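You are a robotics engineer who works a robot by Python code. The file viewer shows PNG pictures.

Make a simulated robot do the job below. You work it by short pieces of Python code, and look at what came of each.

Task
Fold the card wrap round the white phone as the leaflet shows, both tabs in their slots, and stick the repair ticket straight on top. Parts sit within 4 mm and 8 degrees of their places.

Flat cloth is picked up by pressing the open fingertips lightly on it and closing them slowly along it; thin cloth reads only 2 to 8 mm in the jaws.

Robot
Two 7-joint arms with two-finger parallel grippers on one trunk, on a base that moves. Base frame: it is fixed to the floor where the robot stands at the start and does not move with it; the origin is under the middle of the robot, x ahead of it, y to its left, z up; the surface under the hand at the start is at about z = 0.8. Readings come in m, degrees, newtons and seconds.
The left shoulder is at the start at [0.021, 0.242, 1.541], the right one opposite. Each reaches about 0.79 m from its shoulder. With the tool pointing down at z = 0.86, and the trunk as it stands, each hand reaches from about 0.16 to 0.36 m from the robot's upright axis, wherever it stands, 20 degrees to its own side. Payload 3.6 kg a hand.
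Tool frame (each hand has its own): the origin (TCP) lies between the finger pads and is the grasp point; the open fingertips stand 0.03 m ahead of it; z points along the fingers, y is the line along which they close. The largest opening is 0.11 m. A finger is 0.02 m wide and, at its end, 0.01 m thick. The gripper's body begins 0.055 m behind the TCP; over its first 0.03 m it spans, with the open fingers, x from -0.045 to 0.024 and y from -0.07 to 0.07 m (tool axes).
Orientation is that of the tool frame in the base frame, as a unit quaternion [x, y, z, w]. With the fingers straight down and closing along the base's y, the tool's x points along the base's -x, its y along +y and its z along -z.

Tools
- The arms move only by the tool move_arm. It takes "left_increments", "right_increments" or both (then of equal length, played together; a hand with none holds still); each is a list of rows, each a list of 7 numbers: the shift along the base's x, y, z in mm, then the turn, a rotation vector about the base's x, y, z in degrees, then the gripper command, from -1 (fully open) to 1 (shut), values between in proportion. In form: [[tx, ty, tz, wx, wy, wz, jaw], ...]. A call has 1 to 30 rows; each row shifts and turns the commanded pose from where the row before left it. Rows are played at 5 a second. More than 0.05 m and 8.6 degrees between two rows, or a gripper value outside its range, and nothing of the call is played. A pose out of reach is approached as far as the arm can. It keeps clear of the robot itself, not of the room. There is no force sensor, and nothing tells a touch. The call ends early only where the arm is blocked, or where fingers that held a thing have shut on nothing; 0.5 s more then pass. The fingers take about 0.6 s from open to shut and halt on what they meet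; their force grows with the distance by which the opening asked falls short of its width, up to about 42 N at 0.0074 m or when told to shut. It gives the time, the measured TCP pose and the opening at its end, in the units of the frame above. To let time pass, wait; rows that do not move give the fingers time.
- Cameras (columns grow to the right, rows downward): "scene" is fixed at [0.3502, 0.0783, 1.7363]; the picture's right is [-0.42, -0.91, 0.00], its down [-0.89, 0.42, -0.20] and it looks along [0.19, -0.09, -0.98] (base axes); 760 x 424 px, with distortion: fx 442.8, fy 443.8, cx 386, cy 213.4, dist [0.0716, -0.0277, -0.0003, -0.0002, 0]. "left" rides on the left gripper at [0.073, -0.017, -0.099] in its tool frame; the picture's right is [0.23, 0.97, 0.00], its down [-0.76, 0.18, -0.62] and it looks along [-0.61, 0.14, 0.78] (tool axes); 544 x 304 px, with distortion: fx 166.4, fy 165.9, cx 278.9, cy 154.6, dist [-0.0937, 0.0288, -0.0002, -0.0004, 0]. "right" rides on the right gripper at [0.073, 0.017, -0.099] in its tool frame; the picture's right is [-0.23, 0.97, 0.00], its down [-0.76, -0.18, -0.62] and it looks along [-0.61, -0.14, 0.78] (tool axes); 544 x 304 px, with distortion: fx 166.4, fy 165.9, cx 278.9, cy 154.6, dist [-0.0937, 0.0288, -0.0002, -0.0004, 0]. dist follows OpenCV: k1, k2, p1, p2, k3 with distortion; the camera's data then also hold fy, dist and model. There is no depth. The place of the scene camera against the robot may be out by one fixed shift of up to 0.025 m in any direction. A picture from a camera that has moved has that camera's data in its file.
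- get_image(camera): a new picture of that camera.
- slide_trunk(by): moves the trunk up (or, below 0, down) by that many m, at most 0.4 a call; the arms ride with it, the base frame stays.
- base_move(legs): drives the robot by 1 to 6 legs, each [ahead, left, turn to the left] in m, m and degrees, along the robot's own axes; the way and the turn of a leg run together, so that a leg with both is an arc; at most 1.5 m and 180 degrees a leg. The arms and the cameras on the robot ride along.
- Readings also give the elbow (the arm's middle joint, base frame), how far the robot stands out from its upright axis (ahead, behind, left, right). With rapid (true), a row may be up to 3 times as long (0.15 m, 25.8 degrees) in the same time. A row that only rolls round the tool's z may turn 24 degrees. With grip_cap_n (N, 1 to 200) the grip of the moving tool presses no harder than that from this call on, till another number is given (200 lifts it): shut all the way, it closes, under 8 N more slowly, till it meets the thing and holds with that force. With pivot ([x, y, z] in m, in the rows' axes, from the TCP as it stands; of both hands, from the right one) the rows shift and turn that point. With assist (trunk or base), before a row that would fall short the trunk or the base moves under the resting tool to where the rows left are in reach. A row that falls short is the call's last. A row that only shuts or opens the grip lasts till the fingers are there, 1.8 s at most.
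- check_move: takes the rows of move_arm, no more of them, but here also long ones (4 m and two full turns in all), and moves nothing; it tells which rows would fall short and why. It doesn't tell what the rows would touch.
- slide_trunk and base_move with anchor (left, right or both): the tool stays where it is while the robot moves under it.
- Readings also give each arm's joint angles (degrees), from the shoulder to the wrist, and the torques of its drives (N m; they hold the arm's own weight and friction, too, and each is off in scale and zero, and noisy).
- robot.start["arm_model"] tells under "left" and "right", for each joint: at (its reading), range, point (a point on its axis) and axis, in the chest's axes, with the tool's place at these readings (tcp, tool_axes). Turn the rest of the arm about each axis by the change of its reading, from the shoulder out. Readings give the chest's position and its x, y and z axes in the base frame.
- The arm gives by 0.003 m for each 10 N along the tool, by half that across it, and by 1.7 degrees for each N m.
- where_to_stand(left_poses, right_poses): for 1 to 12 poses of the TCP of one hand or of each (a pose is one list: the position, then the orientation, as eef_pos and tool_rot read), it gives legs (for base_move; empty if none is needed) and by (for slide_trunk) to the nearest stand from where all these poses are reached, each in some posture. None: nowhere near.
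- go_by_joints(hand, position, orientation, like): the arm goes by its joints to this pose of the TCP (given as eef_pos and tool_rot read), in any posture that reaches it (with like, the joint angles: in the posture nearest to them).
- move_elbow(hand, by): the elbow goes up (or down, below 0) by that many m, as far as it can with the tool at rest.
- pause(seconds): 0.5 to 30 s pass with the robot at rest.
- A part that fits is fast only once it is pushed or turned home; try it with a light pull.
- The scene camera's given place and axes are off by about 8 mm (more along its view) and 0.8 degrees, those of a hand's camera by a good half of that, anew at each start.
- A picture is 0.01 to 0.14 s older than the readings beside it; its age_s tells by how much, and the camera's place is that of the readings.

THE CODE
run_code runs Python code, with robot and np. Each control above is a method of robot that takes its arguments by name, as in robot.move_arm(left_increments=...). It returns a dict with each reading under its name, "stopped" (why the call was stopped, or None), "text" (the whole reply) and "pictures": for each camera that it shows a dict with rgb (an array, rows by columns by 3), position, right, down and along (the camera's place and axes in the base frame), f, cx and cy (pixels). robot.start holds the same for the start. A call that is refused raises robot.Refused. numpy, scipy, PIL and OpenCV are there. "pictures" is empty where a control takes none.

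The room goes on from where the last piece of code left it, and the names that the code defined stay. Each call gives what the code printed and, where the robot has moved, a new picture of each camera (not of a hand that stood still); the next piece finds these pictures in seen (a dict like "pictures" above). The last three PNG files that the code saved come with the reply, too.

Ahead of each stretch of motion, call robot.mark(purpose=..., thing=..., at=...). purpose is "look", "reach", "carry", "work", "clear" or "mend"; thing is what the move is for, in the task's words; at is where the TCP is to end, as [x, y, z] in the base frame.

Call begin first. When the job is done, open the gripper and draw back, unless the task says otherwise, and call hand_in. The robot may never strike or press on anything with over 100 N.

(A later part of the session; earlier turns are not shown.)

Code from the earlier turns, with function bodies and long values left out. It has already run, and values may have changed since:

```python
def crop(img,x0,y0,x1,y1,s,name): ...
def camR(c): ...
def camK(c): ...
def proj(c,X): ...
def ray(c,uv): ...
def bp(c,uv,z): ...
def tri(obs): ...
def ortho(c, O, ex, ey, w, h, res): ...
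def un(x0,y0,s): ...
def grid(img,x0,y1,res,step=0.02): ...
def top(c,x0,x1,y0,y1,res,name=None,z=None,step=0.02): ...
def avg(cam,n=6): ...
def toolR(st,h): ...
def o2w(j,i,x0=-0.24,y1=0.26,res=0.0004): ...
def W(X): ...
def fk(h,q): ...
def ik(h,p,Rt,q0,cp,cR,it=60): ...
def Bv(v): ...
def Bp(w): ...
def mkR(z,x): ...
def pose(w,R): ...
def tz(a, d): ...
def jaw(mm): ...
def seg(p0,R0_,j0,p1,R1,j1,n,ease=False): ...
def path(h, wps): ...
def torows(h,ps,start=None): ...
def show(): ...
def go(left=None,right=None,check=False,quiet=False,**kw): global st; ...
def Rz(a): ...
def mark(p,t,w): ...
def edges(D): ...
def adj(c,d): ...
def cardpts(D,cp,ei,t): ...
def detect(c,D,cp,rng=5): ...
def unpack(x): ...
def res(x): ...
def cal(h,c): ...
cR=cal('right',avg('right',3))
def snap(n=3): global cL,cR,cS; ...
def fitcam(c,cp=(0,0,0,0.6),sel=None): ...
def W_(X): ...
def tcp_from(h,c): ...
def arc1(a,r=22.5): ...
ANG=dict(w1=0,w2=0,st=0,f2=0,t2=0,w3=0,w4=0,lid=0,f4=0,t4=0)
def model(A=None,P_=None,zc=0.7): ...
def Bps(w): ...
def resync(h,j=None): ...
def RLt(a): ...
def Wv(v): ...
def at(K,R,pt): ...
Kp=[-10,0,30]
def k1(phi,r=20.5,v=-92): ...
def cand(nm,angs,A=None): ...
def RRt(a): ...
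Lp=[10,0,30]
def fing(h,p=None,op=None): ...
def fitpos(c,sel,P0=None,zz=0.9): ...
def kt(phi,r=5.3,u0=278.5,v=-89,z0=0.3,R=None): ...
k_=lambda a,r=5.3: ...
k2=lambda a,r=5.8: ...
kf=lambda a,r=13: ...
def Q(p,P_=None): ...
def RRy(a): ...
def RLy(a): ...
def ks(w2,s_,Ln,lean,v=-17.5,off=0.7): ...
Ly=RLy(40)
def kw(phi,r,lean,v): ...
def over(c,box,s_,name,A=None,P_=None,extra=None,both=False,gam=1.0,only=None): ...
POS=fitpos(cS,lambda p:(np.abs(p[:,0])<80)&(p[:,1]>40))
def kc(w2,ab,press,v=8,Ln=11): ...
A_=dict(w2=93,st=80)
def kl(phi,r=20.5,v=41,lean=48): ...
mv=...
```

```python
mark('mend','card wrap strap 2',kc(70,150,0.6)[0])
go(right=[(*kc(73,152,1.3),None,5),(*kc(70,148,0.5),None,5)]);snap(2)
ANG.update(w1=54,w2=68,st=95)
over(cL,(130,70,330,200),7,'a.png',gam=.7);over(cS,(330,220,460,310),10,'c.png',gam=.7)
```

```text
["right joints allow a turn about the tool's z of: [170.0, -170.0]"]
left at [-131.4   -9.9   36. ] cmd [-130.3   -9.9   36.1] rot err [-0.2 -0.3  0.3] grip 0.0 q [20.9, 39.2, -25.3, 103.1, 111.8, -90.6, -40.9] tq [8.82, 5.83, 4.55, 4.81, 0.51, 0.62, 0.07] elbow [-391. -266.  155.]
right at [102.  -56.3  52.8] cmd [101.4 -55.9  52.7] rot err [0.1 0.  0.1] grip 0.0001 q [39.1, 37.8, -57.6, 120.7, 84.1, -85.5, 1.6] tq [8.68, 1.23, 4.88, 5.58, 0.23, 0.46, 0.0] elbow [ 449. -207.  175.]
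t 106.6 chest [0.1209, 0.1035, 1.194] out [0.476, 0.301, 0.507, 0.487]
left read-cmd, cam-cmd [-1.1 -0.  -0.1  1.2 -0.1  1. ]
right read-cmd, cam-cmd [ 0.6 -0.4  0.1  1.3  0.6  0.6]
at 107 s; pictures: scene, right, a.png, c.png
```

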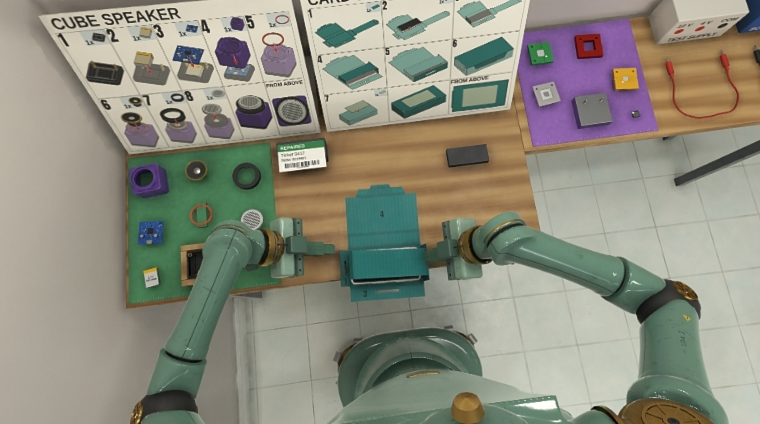

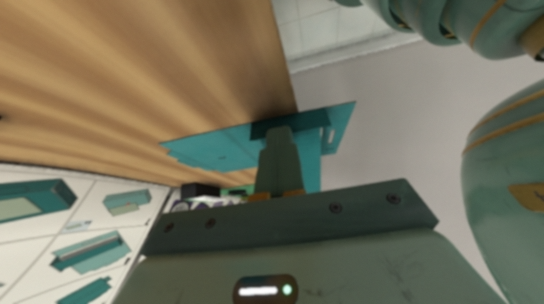

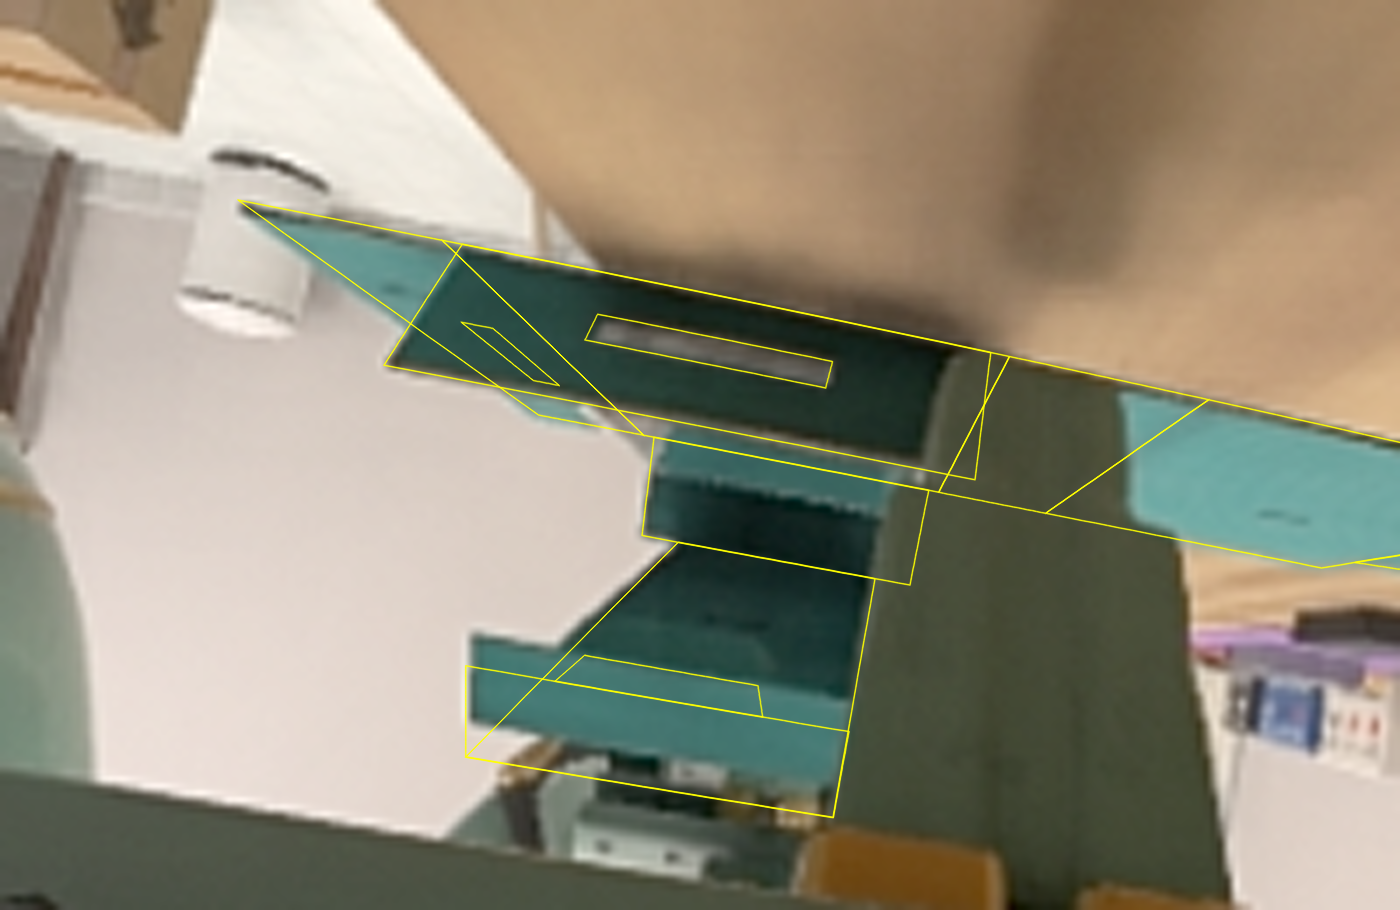

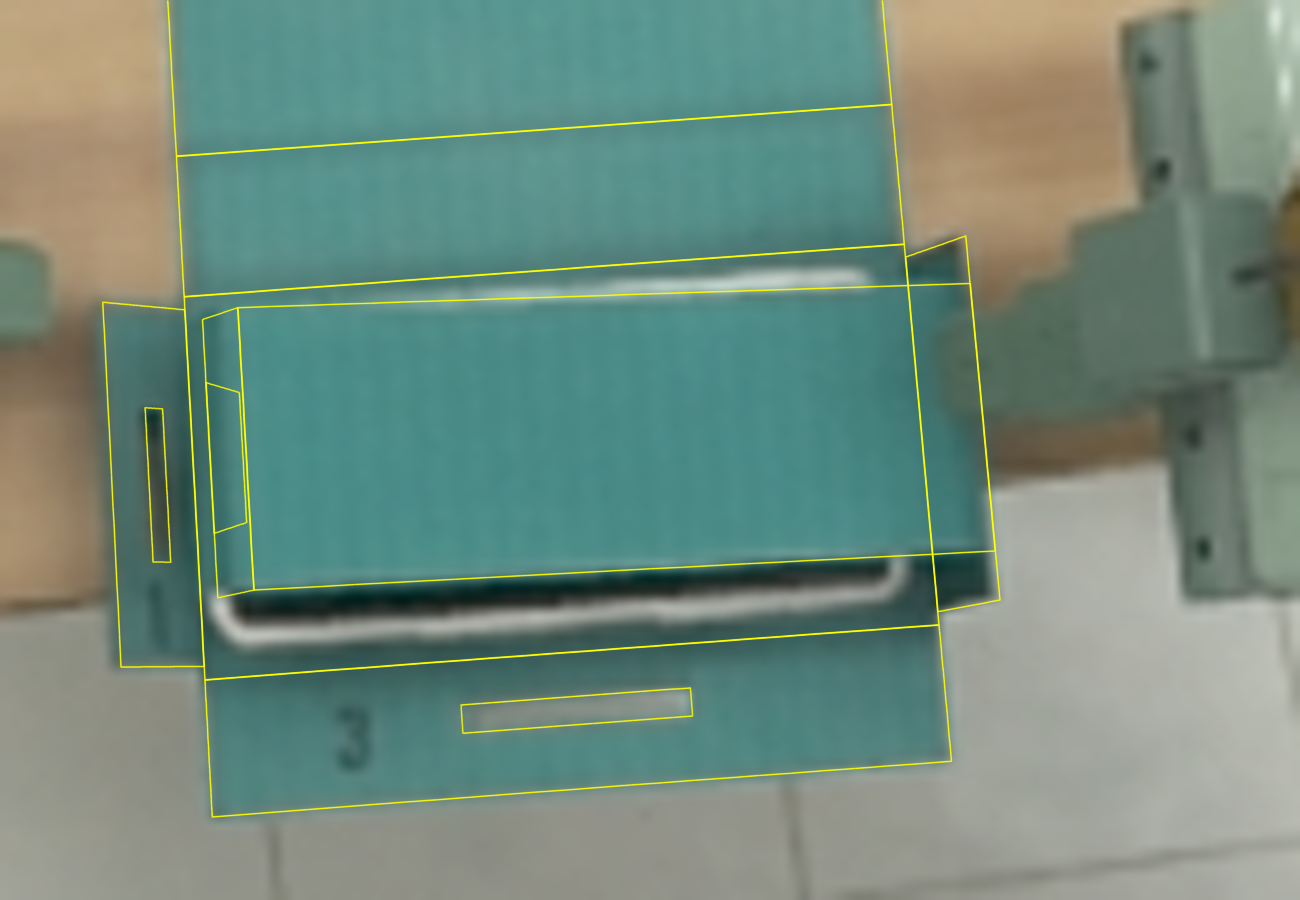

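```python
mark('work','card wrap flap 1',kl(108)[0])
go(left=[(*kl(a,r),None,9) for a,r in[(44,24),(55,20.5),(70,20.5),(85,20.5),(98,20.5),(108,20.5)]]);snap(2)
POS1=fitpos(cS,lambda p:(np.abs(p[:,0])<80)&(p[:,1]>40))
ANG.update(w1=110,w2=69,st=96)
ON=['w1','w1s','st','f2','t2','w2']
over(cL,(160,80,310,180),9,'a.png',gam=.7,only=ON,P_=POS1);over(cS,(330,220,460,310),10,'c.png',gam=.7,P_=POS1)
```

```text
["left joints allow a turn about the tool's z of: [140.0, -220.0]"]
left at [-99.7 -11.3  33.2] cmd [-98.8 -11.6  32.8] rot err [-0.1 -0.3  0.2] grip 0.0 q [21.5, 35.2, -27.3, 104.0, 107.1, -90.1, -37.9] tq [8.12, 4.6, 4.02, 5.1, 0.51, 0.66, 0.05] elbow [-373. -259.  142.]
right at [102.2 -56.2  52.7] cmd [101.4 -55.9  52.7] rot err [0.1 0.  0.1] grip 0.0001 q [39.1, 37.8, -57.5, 120.7, 84.1, -85.5, 1.6] tq [9.39, 0.94, 4.93, 4.97, 0.23, 0.36, -0.01] elbow [ 450. -204.  174.]
t 108.3 chest [0.1209, 0.1034, 1.1938] out [0.474, 0.301, 0.488, 0.487]
left read-cmd, cam-cmd [-0.9  0.4  0.4  0.2 -1.7  0. ]
right read-cmd, cam-cmd [ 0.8 -0.3  0.   1.4  0.6  0.5]
pos [ -0.4407 -58.1869  -3.1115   0.9   ] 77 0.0901810818229121
at 108 s; pictures: scene, left, a.png, c.png
```

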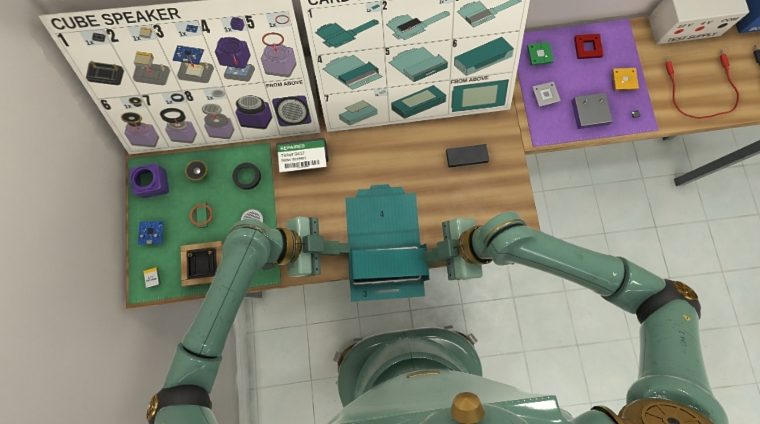

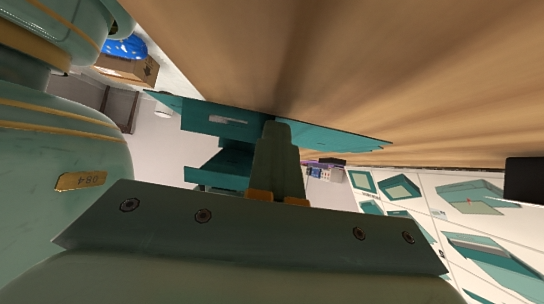

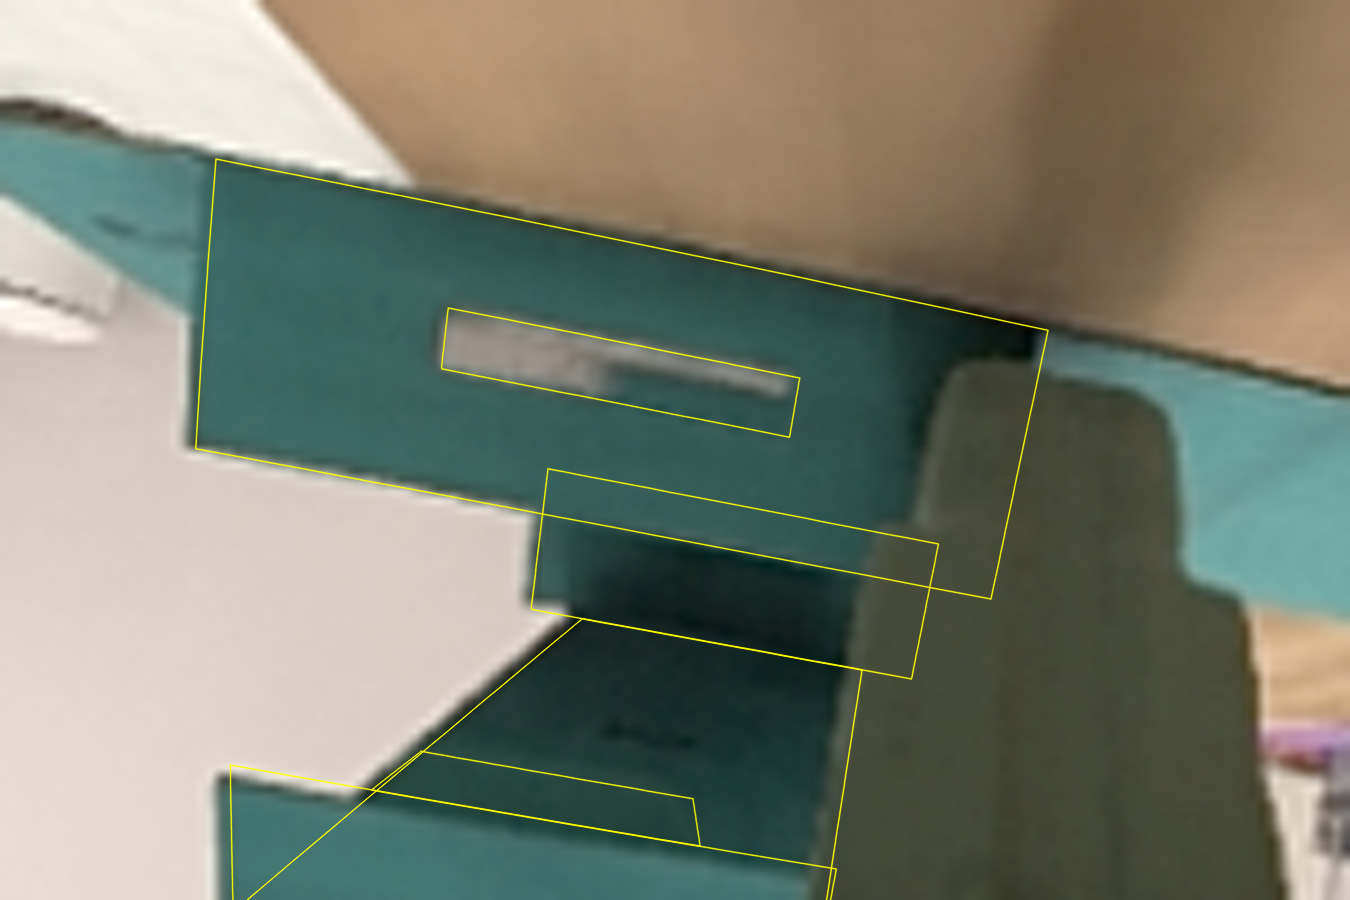

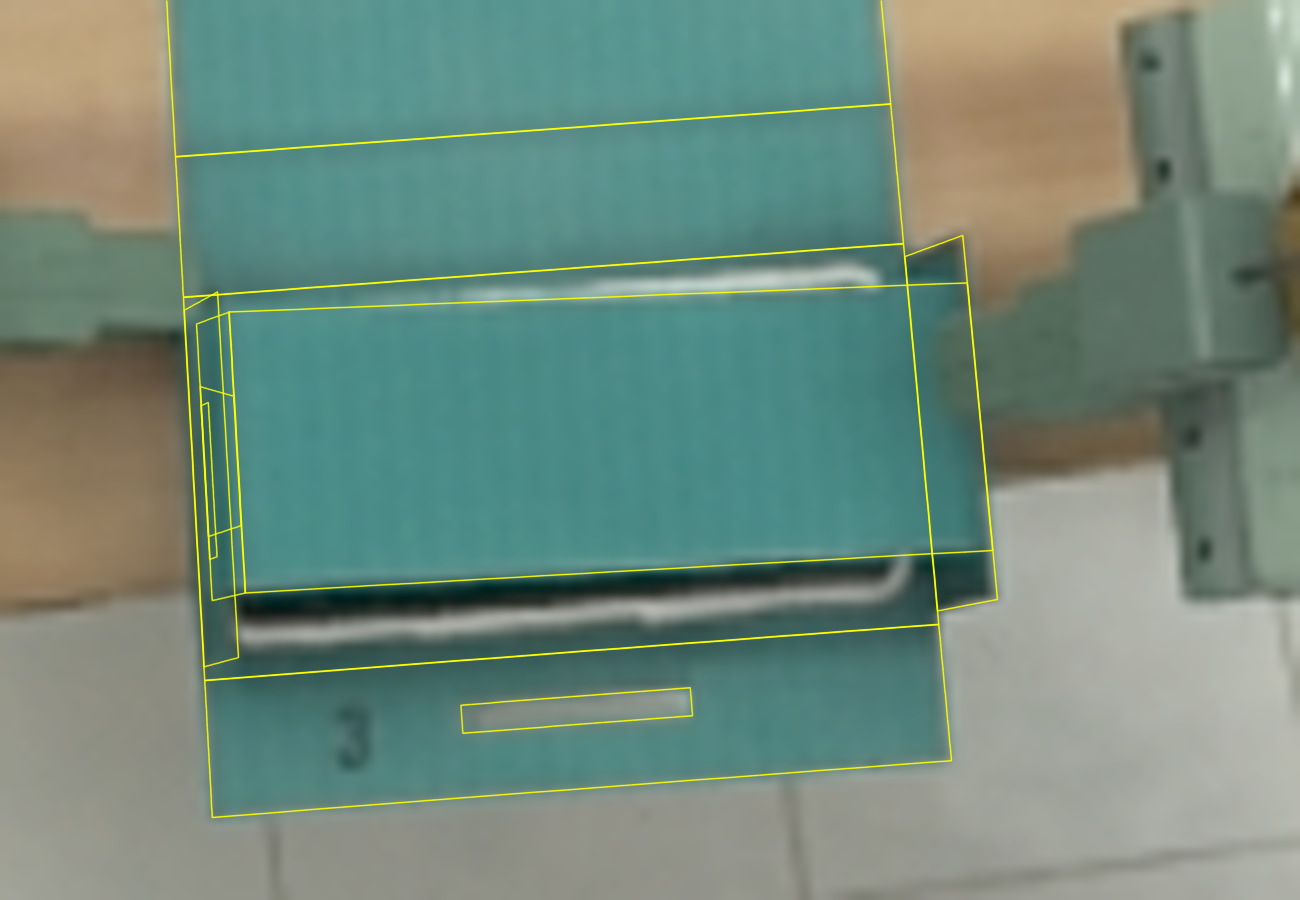

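```python
mark('work','card wrap tab 2',kc(88,155,0.8)[0])
go(right=[(*kc(74,149,0.7),None,5),(*kc(77,150,0.8),None,5),(*kc(79,150,0.8),None,5)],quiet=True);snap(2)
ANG.update(w2=78,st=96)
over(cL,(160,85,310,185),9,'a.png',gam=.7,only=ON,P_=POS1);over(cS,(330,220,460,310),10,'c.png',gam=.7,P_=POS1)
```

```text
["right joints allow a turn about the tool's z of: [170.0, -180.0]"]
left read-cmd, cam-cmd [-1.2  0.2 -0.  -0.  -1.8 -0.4]
right read-cmd, cam-cmd [ 0.7 -0.5  0.9  0.  -0.2  0.2]
at 109 s; pictures: scene, right, a.png, c.png
```

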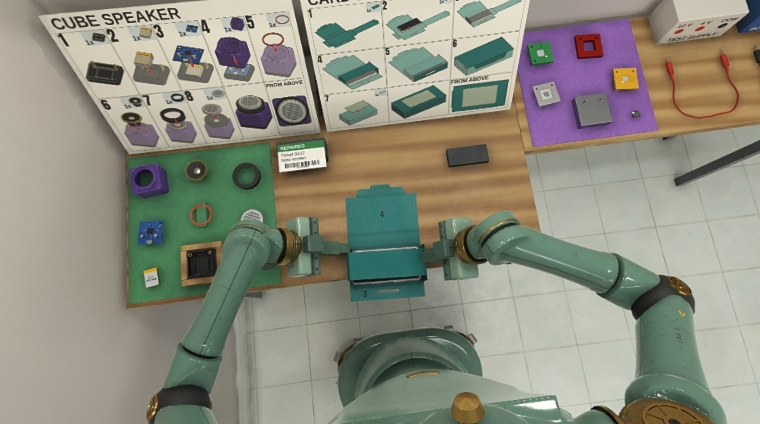

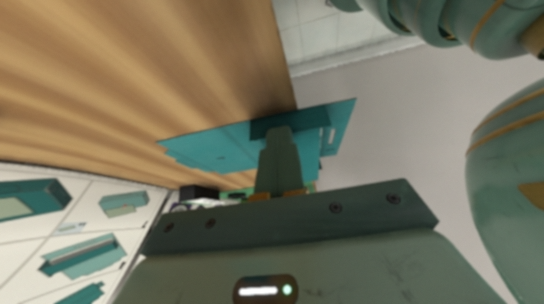

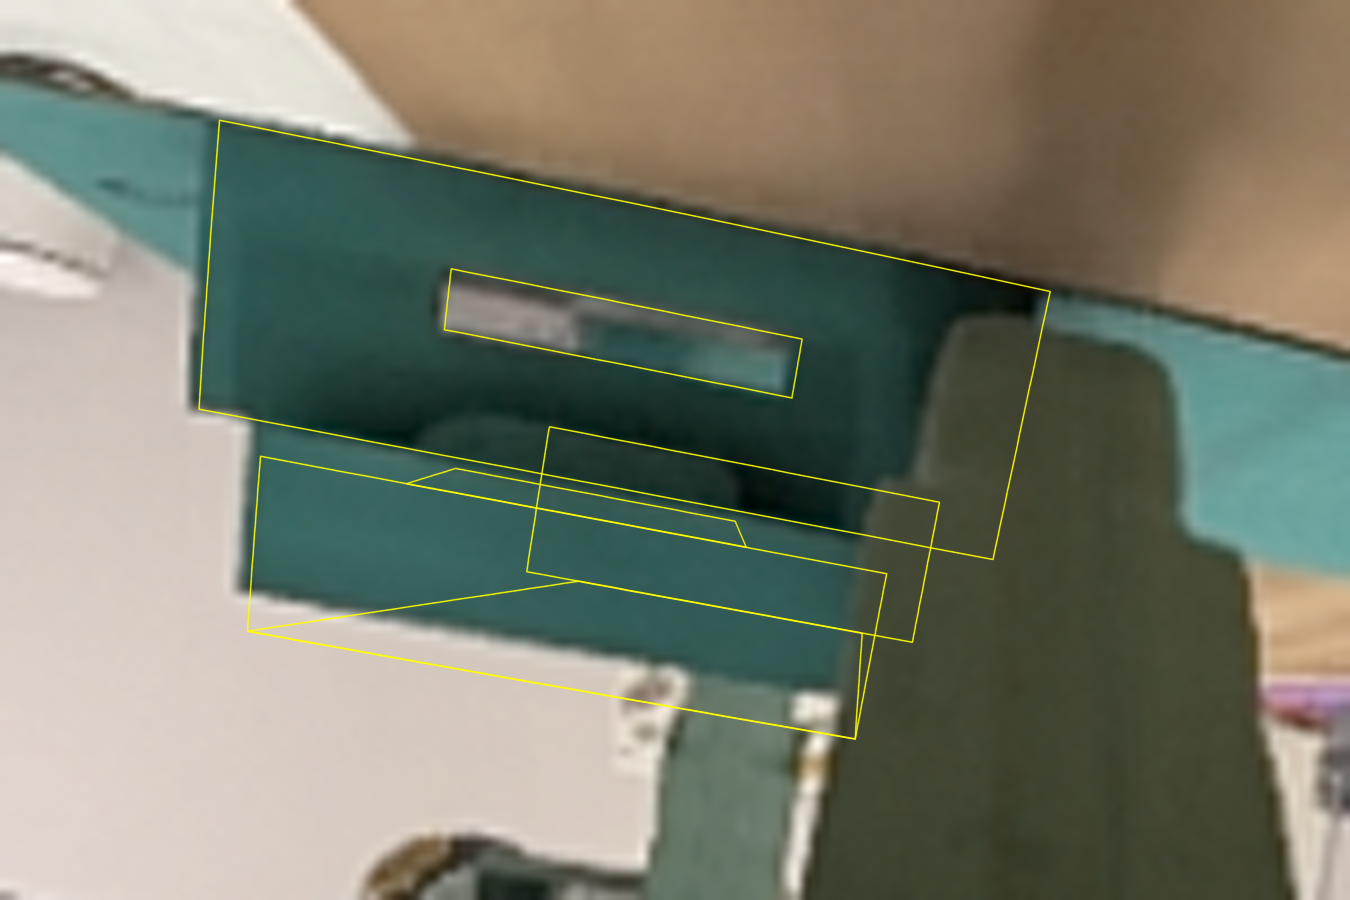

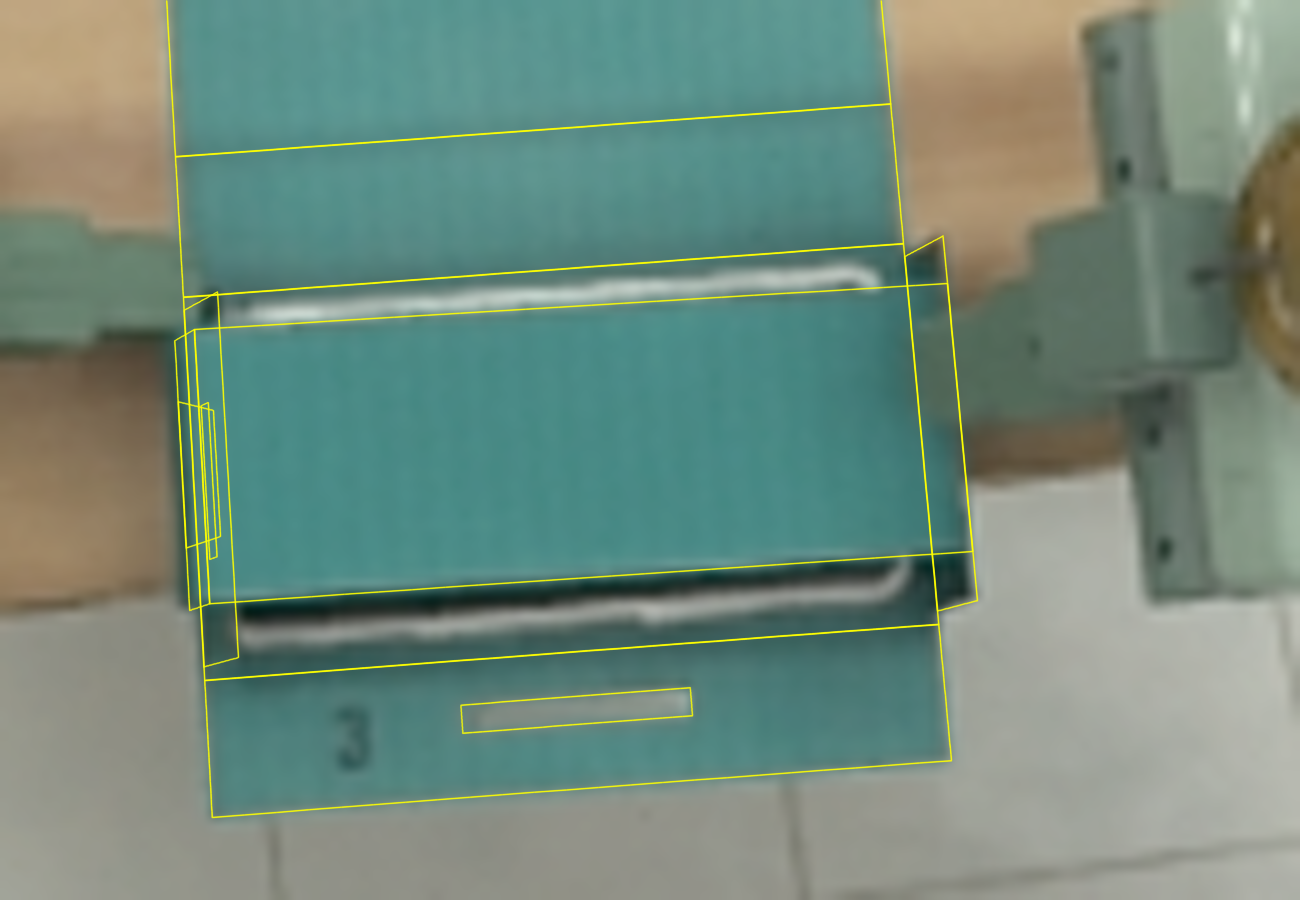

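```python
go(right=[(*kc(80.7,150,0.85),None,5),(*kc(82.2,150,0.9),None,5)],quiet=True);snap(3)
ANG.update(w2=83,st=95.5,t2=80)
over(cL,(170,95,290,155),11,'a.png',gam=.6,only=['w1s','f2','t2'],P_=POS1,both=True);over(cS,(330,220,460,310),10,'c.png',gam=.7,P_=POS1)
```

```text
["right joints allow a turn about the tool's z of: [170.0, -180.0]"]
left read-cmd, cam-cmd [-1.2  0.2 -0.   0.  -2.  -0.5]
right read-cmd, cam-cmd [ 0.6 -0.   2.  -0.1 -0.1  1.2]
at 110 s; pictures: scene, a.png, c.png
```

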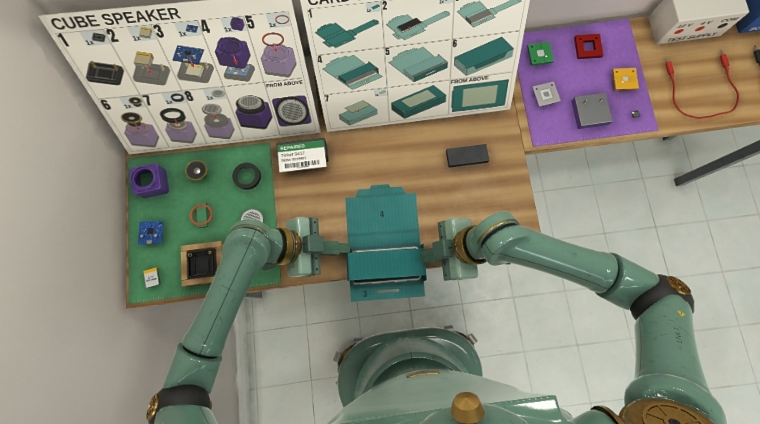

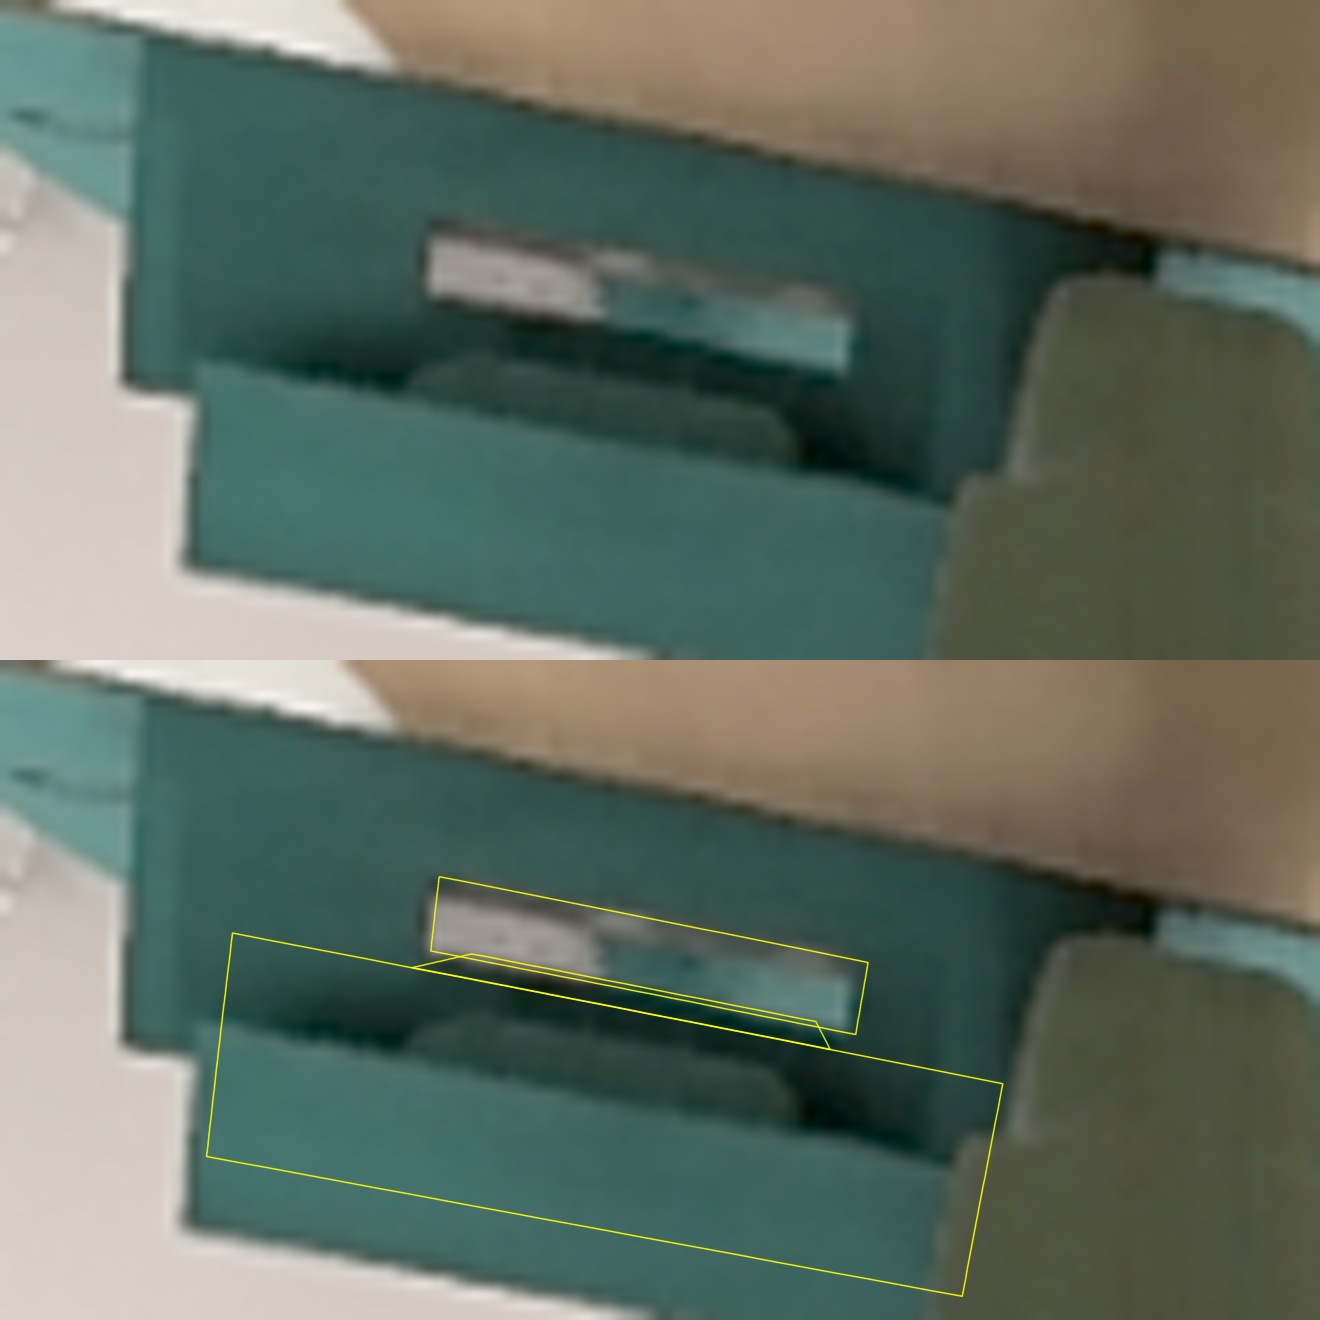

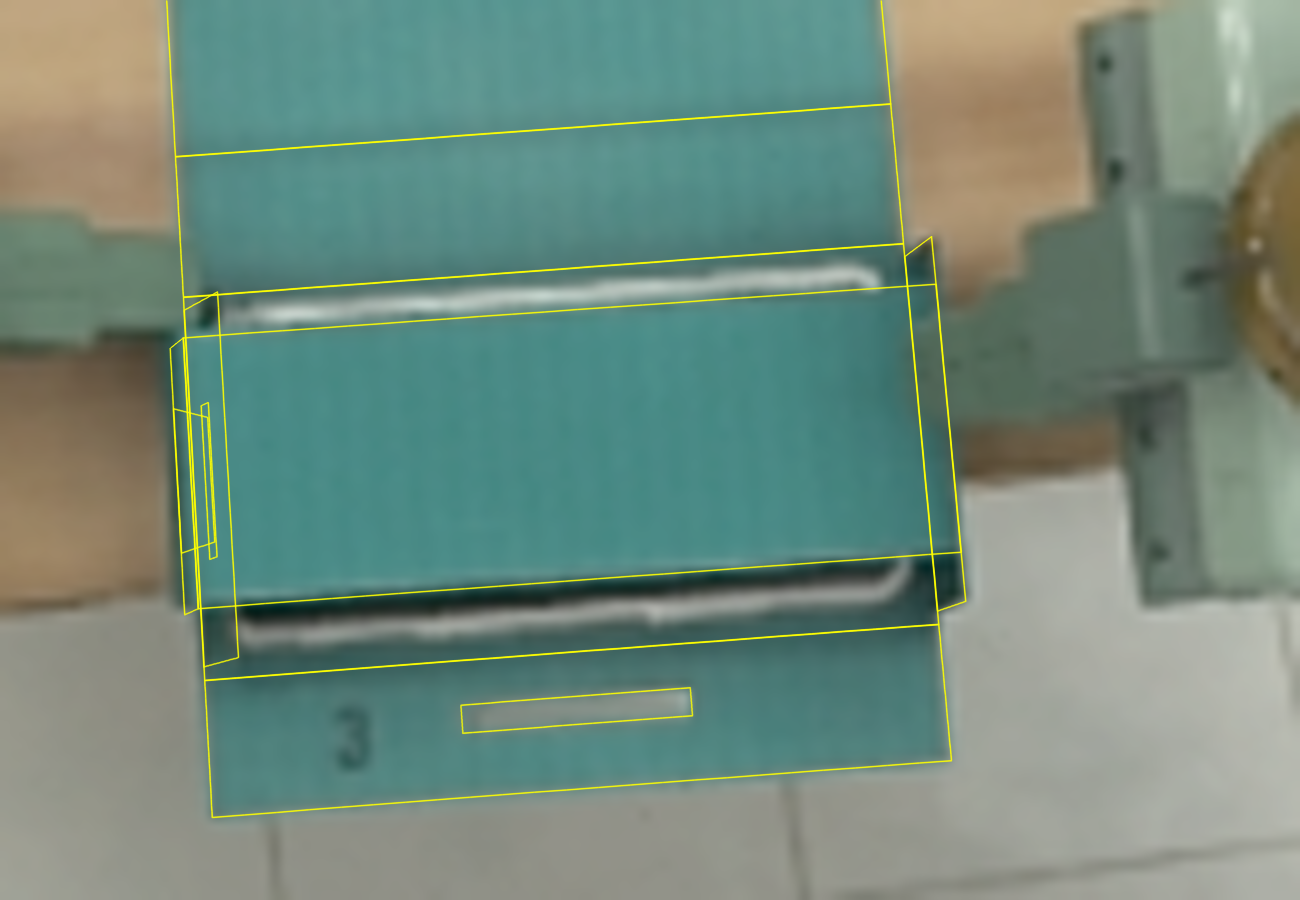

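```python
go(right=[(*kc(84,150,0.9),None,5),(*kc(86,150,0.9),None,5)],quiet=True);snap(3)
ANG.update(w2=86,st=93)
over(cL,(170,95,290,155),11,'a.png',gam=.6,only=['w1s','f2','t2'],P_=POS1,both=True);over(cS,(330,220,460,310),10,'c.png',gam=.7,P_=POS1)
```

```text
["right joints allow a turn about the tool's z of: [170.0, -180.0]"]
left read-cmd, cam-cmd [-1.2  0.4 -0.  -0.1 -1.7 -0.6]
right read-cmd, cam-cmd [-0.3  0.8  0.9  1.   0.4  1. ]
at 111 s; pictures: scene, a.png, c.png
```

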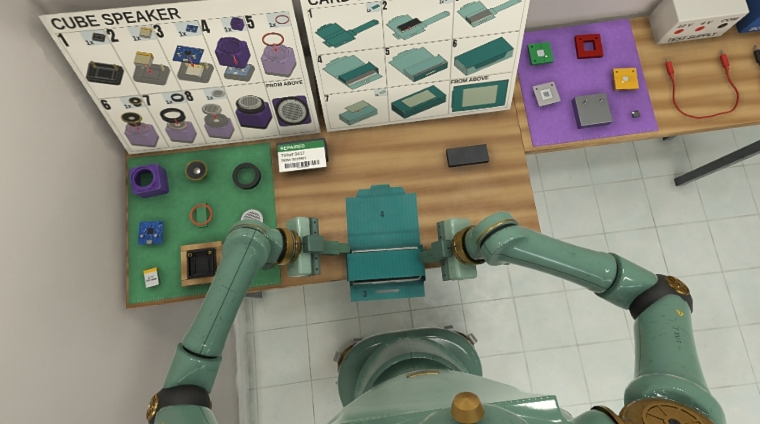

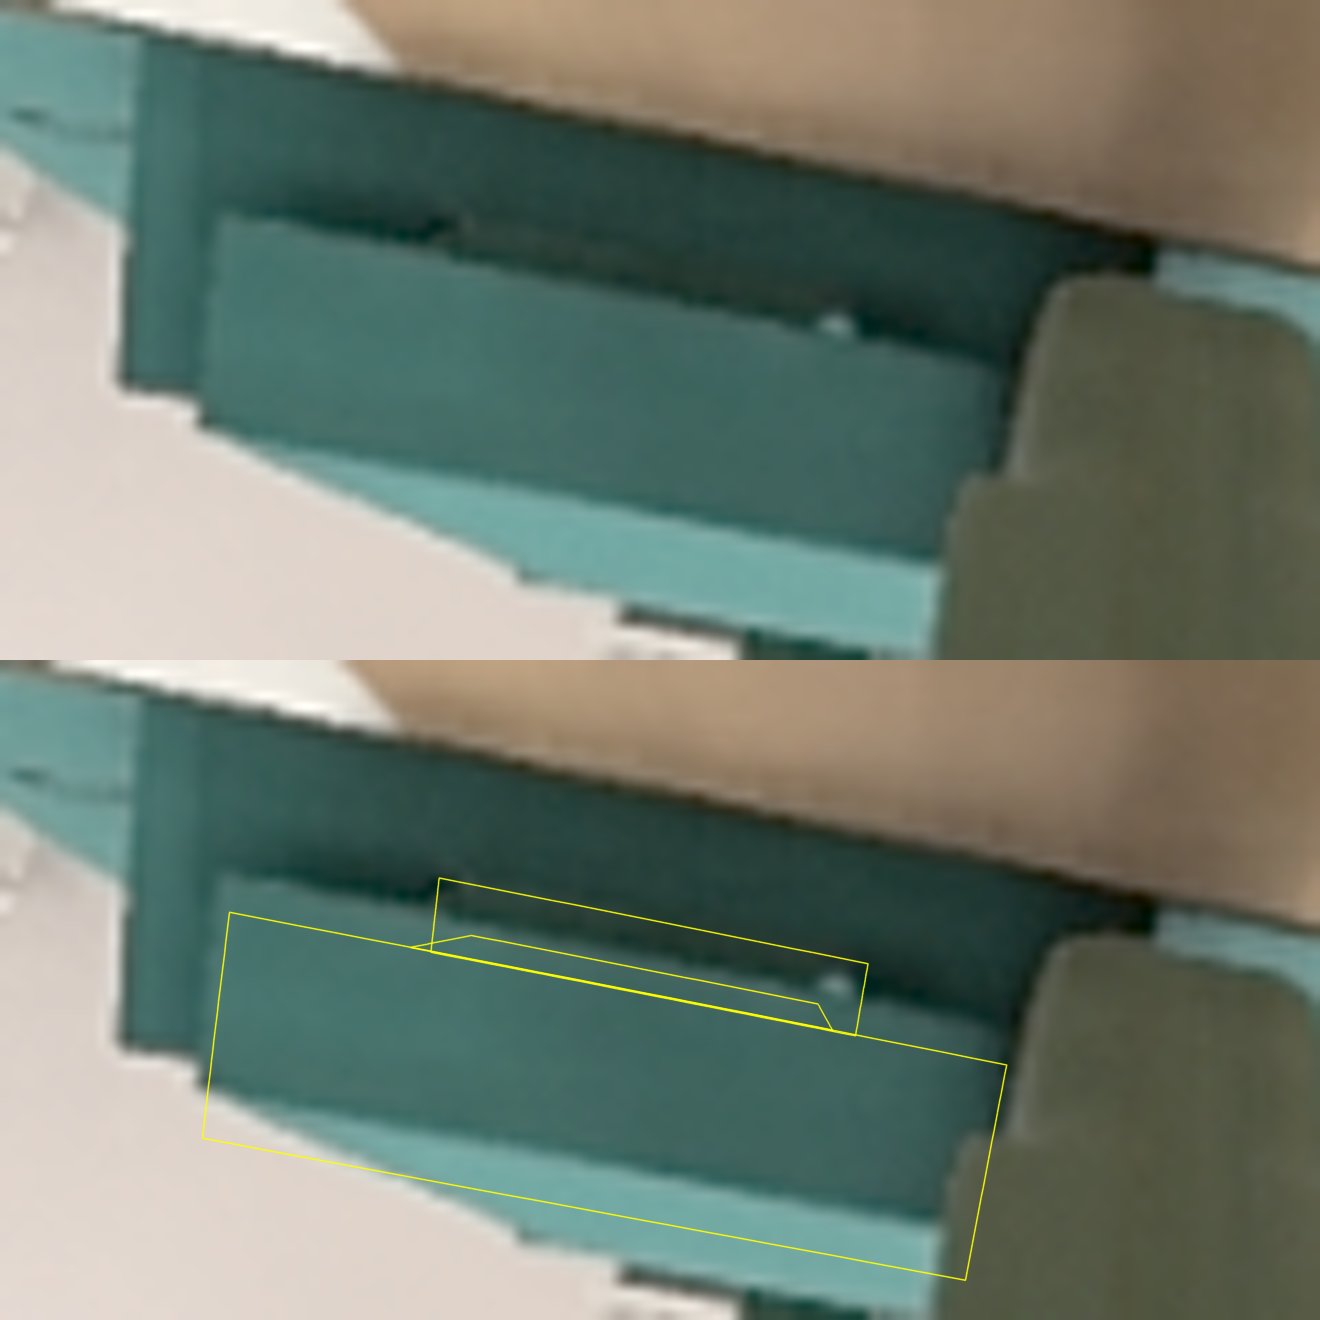

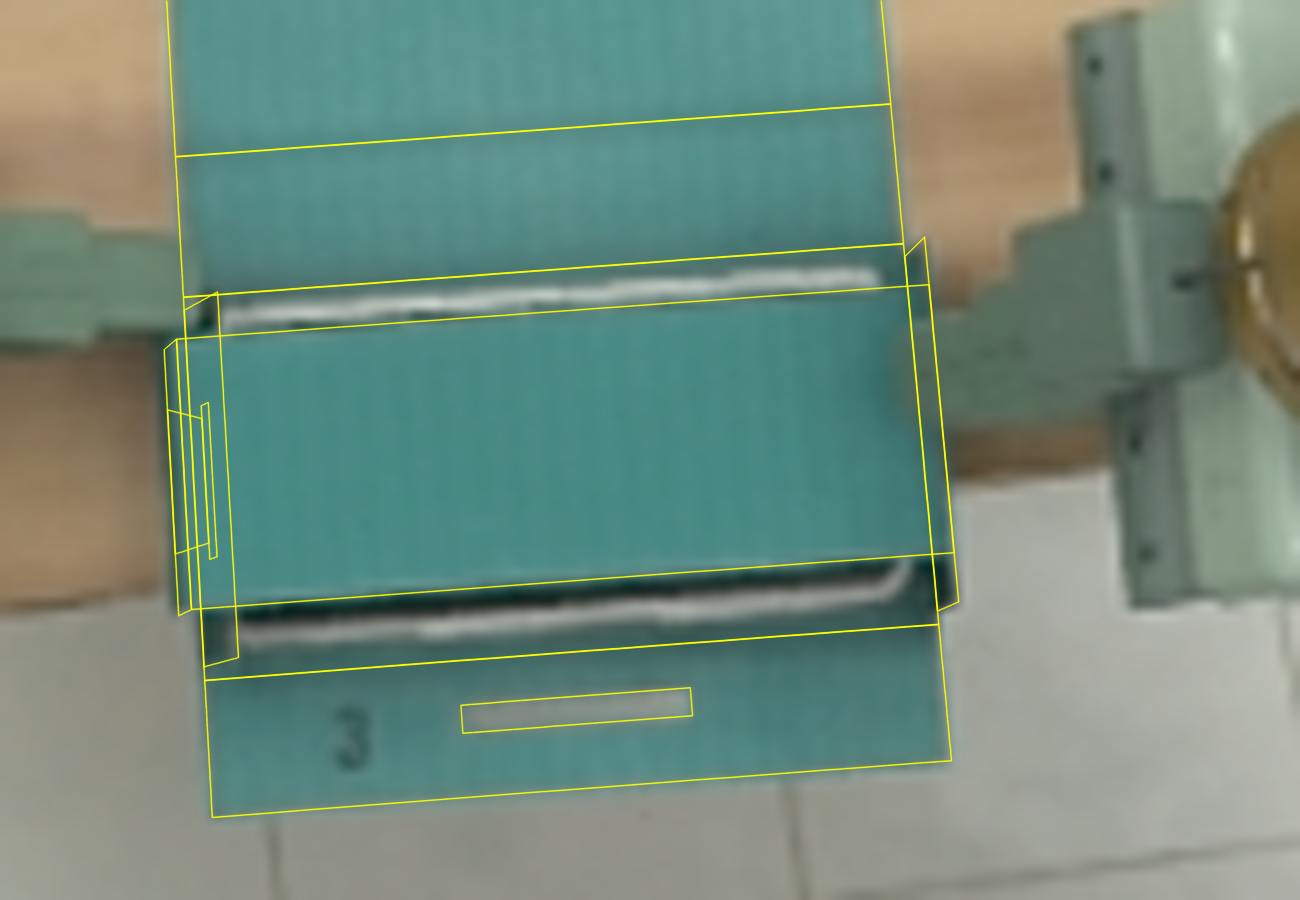

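```python
def kp(u,v,z,lean=48): return at(Q([u,v,z]),RLy(lean),Kp),RLy(lean)
mark('work','card wrap tab 2',kp(-80,30,16)[0])
go(left=[(*kl(a),None,9) for a in[103,98,93,86]]+[(*kp(-89,40,18.5),None,5)],quiet=True);snap(3)
ANG.update(w1=94,w2=86,st=94)
over(cL,(170,95,290,155),11,'a.png',gam=.6,only=['w1','w1s','f2','t2'],P_=POS1,both=True);over(cS,(330,220,460,310),10,'c.png',gam=.7,P_=POS1)
```

```text
["left joints allow a turn about the tool's z of: [140.0, -220.0]"]
left read-cmd, cam-cmd [ 1.2  1.4  1.   0.8 -1.2  0.4]
right read-cmd, cam-cmd [-0.3  0.7  0.9  1.1  0.2  0.9]
at 112 s; pictures: scene, left, a.png, c.png
```

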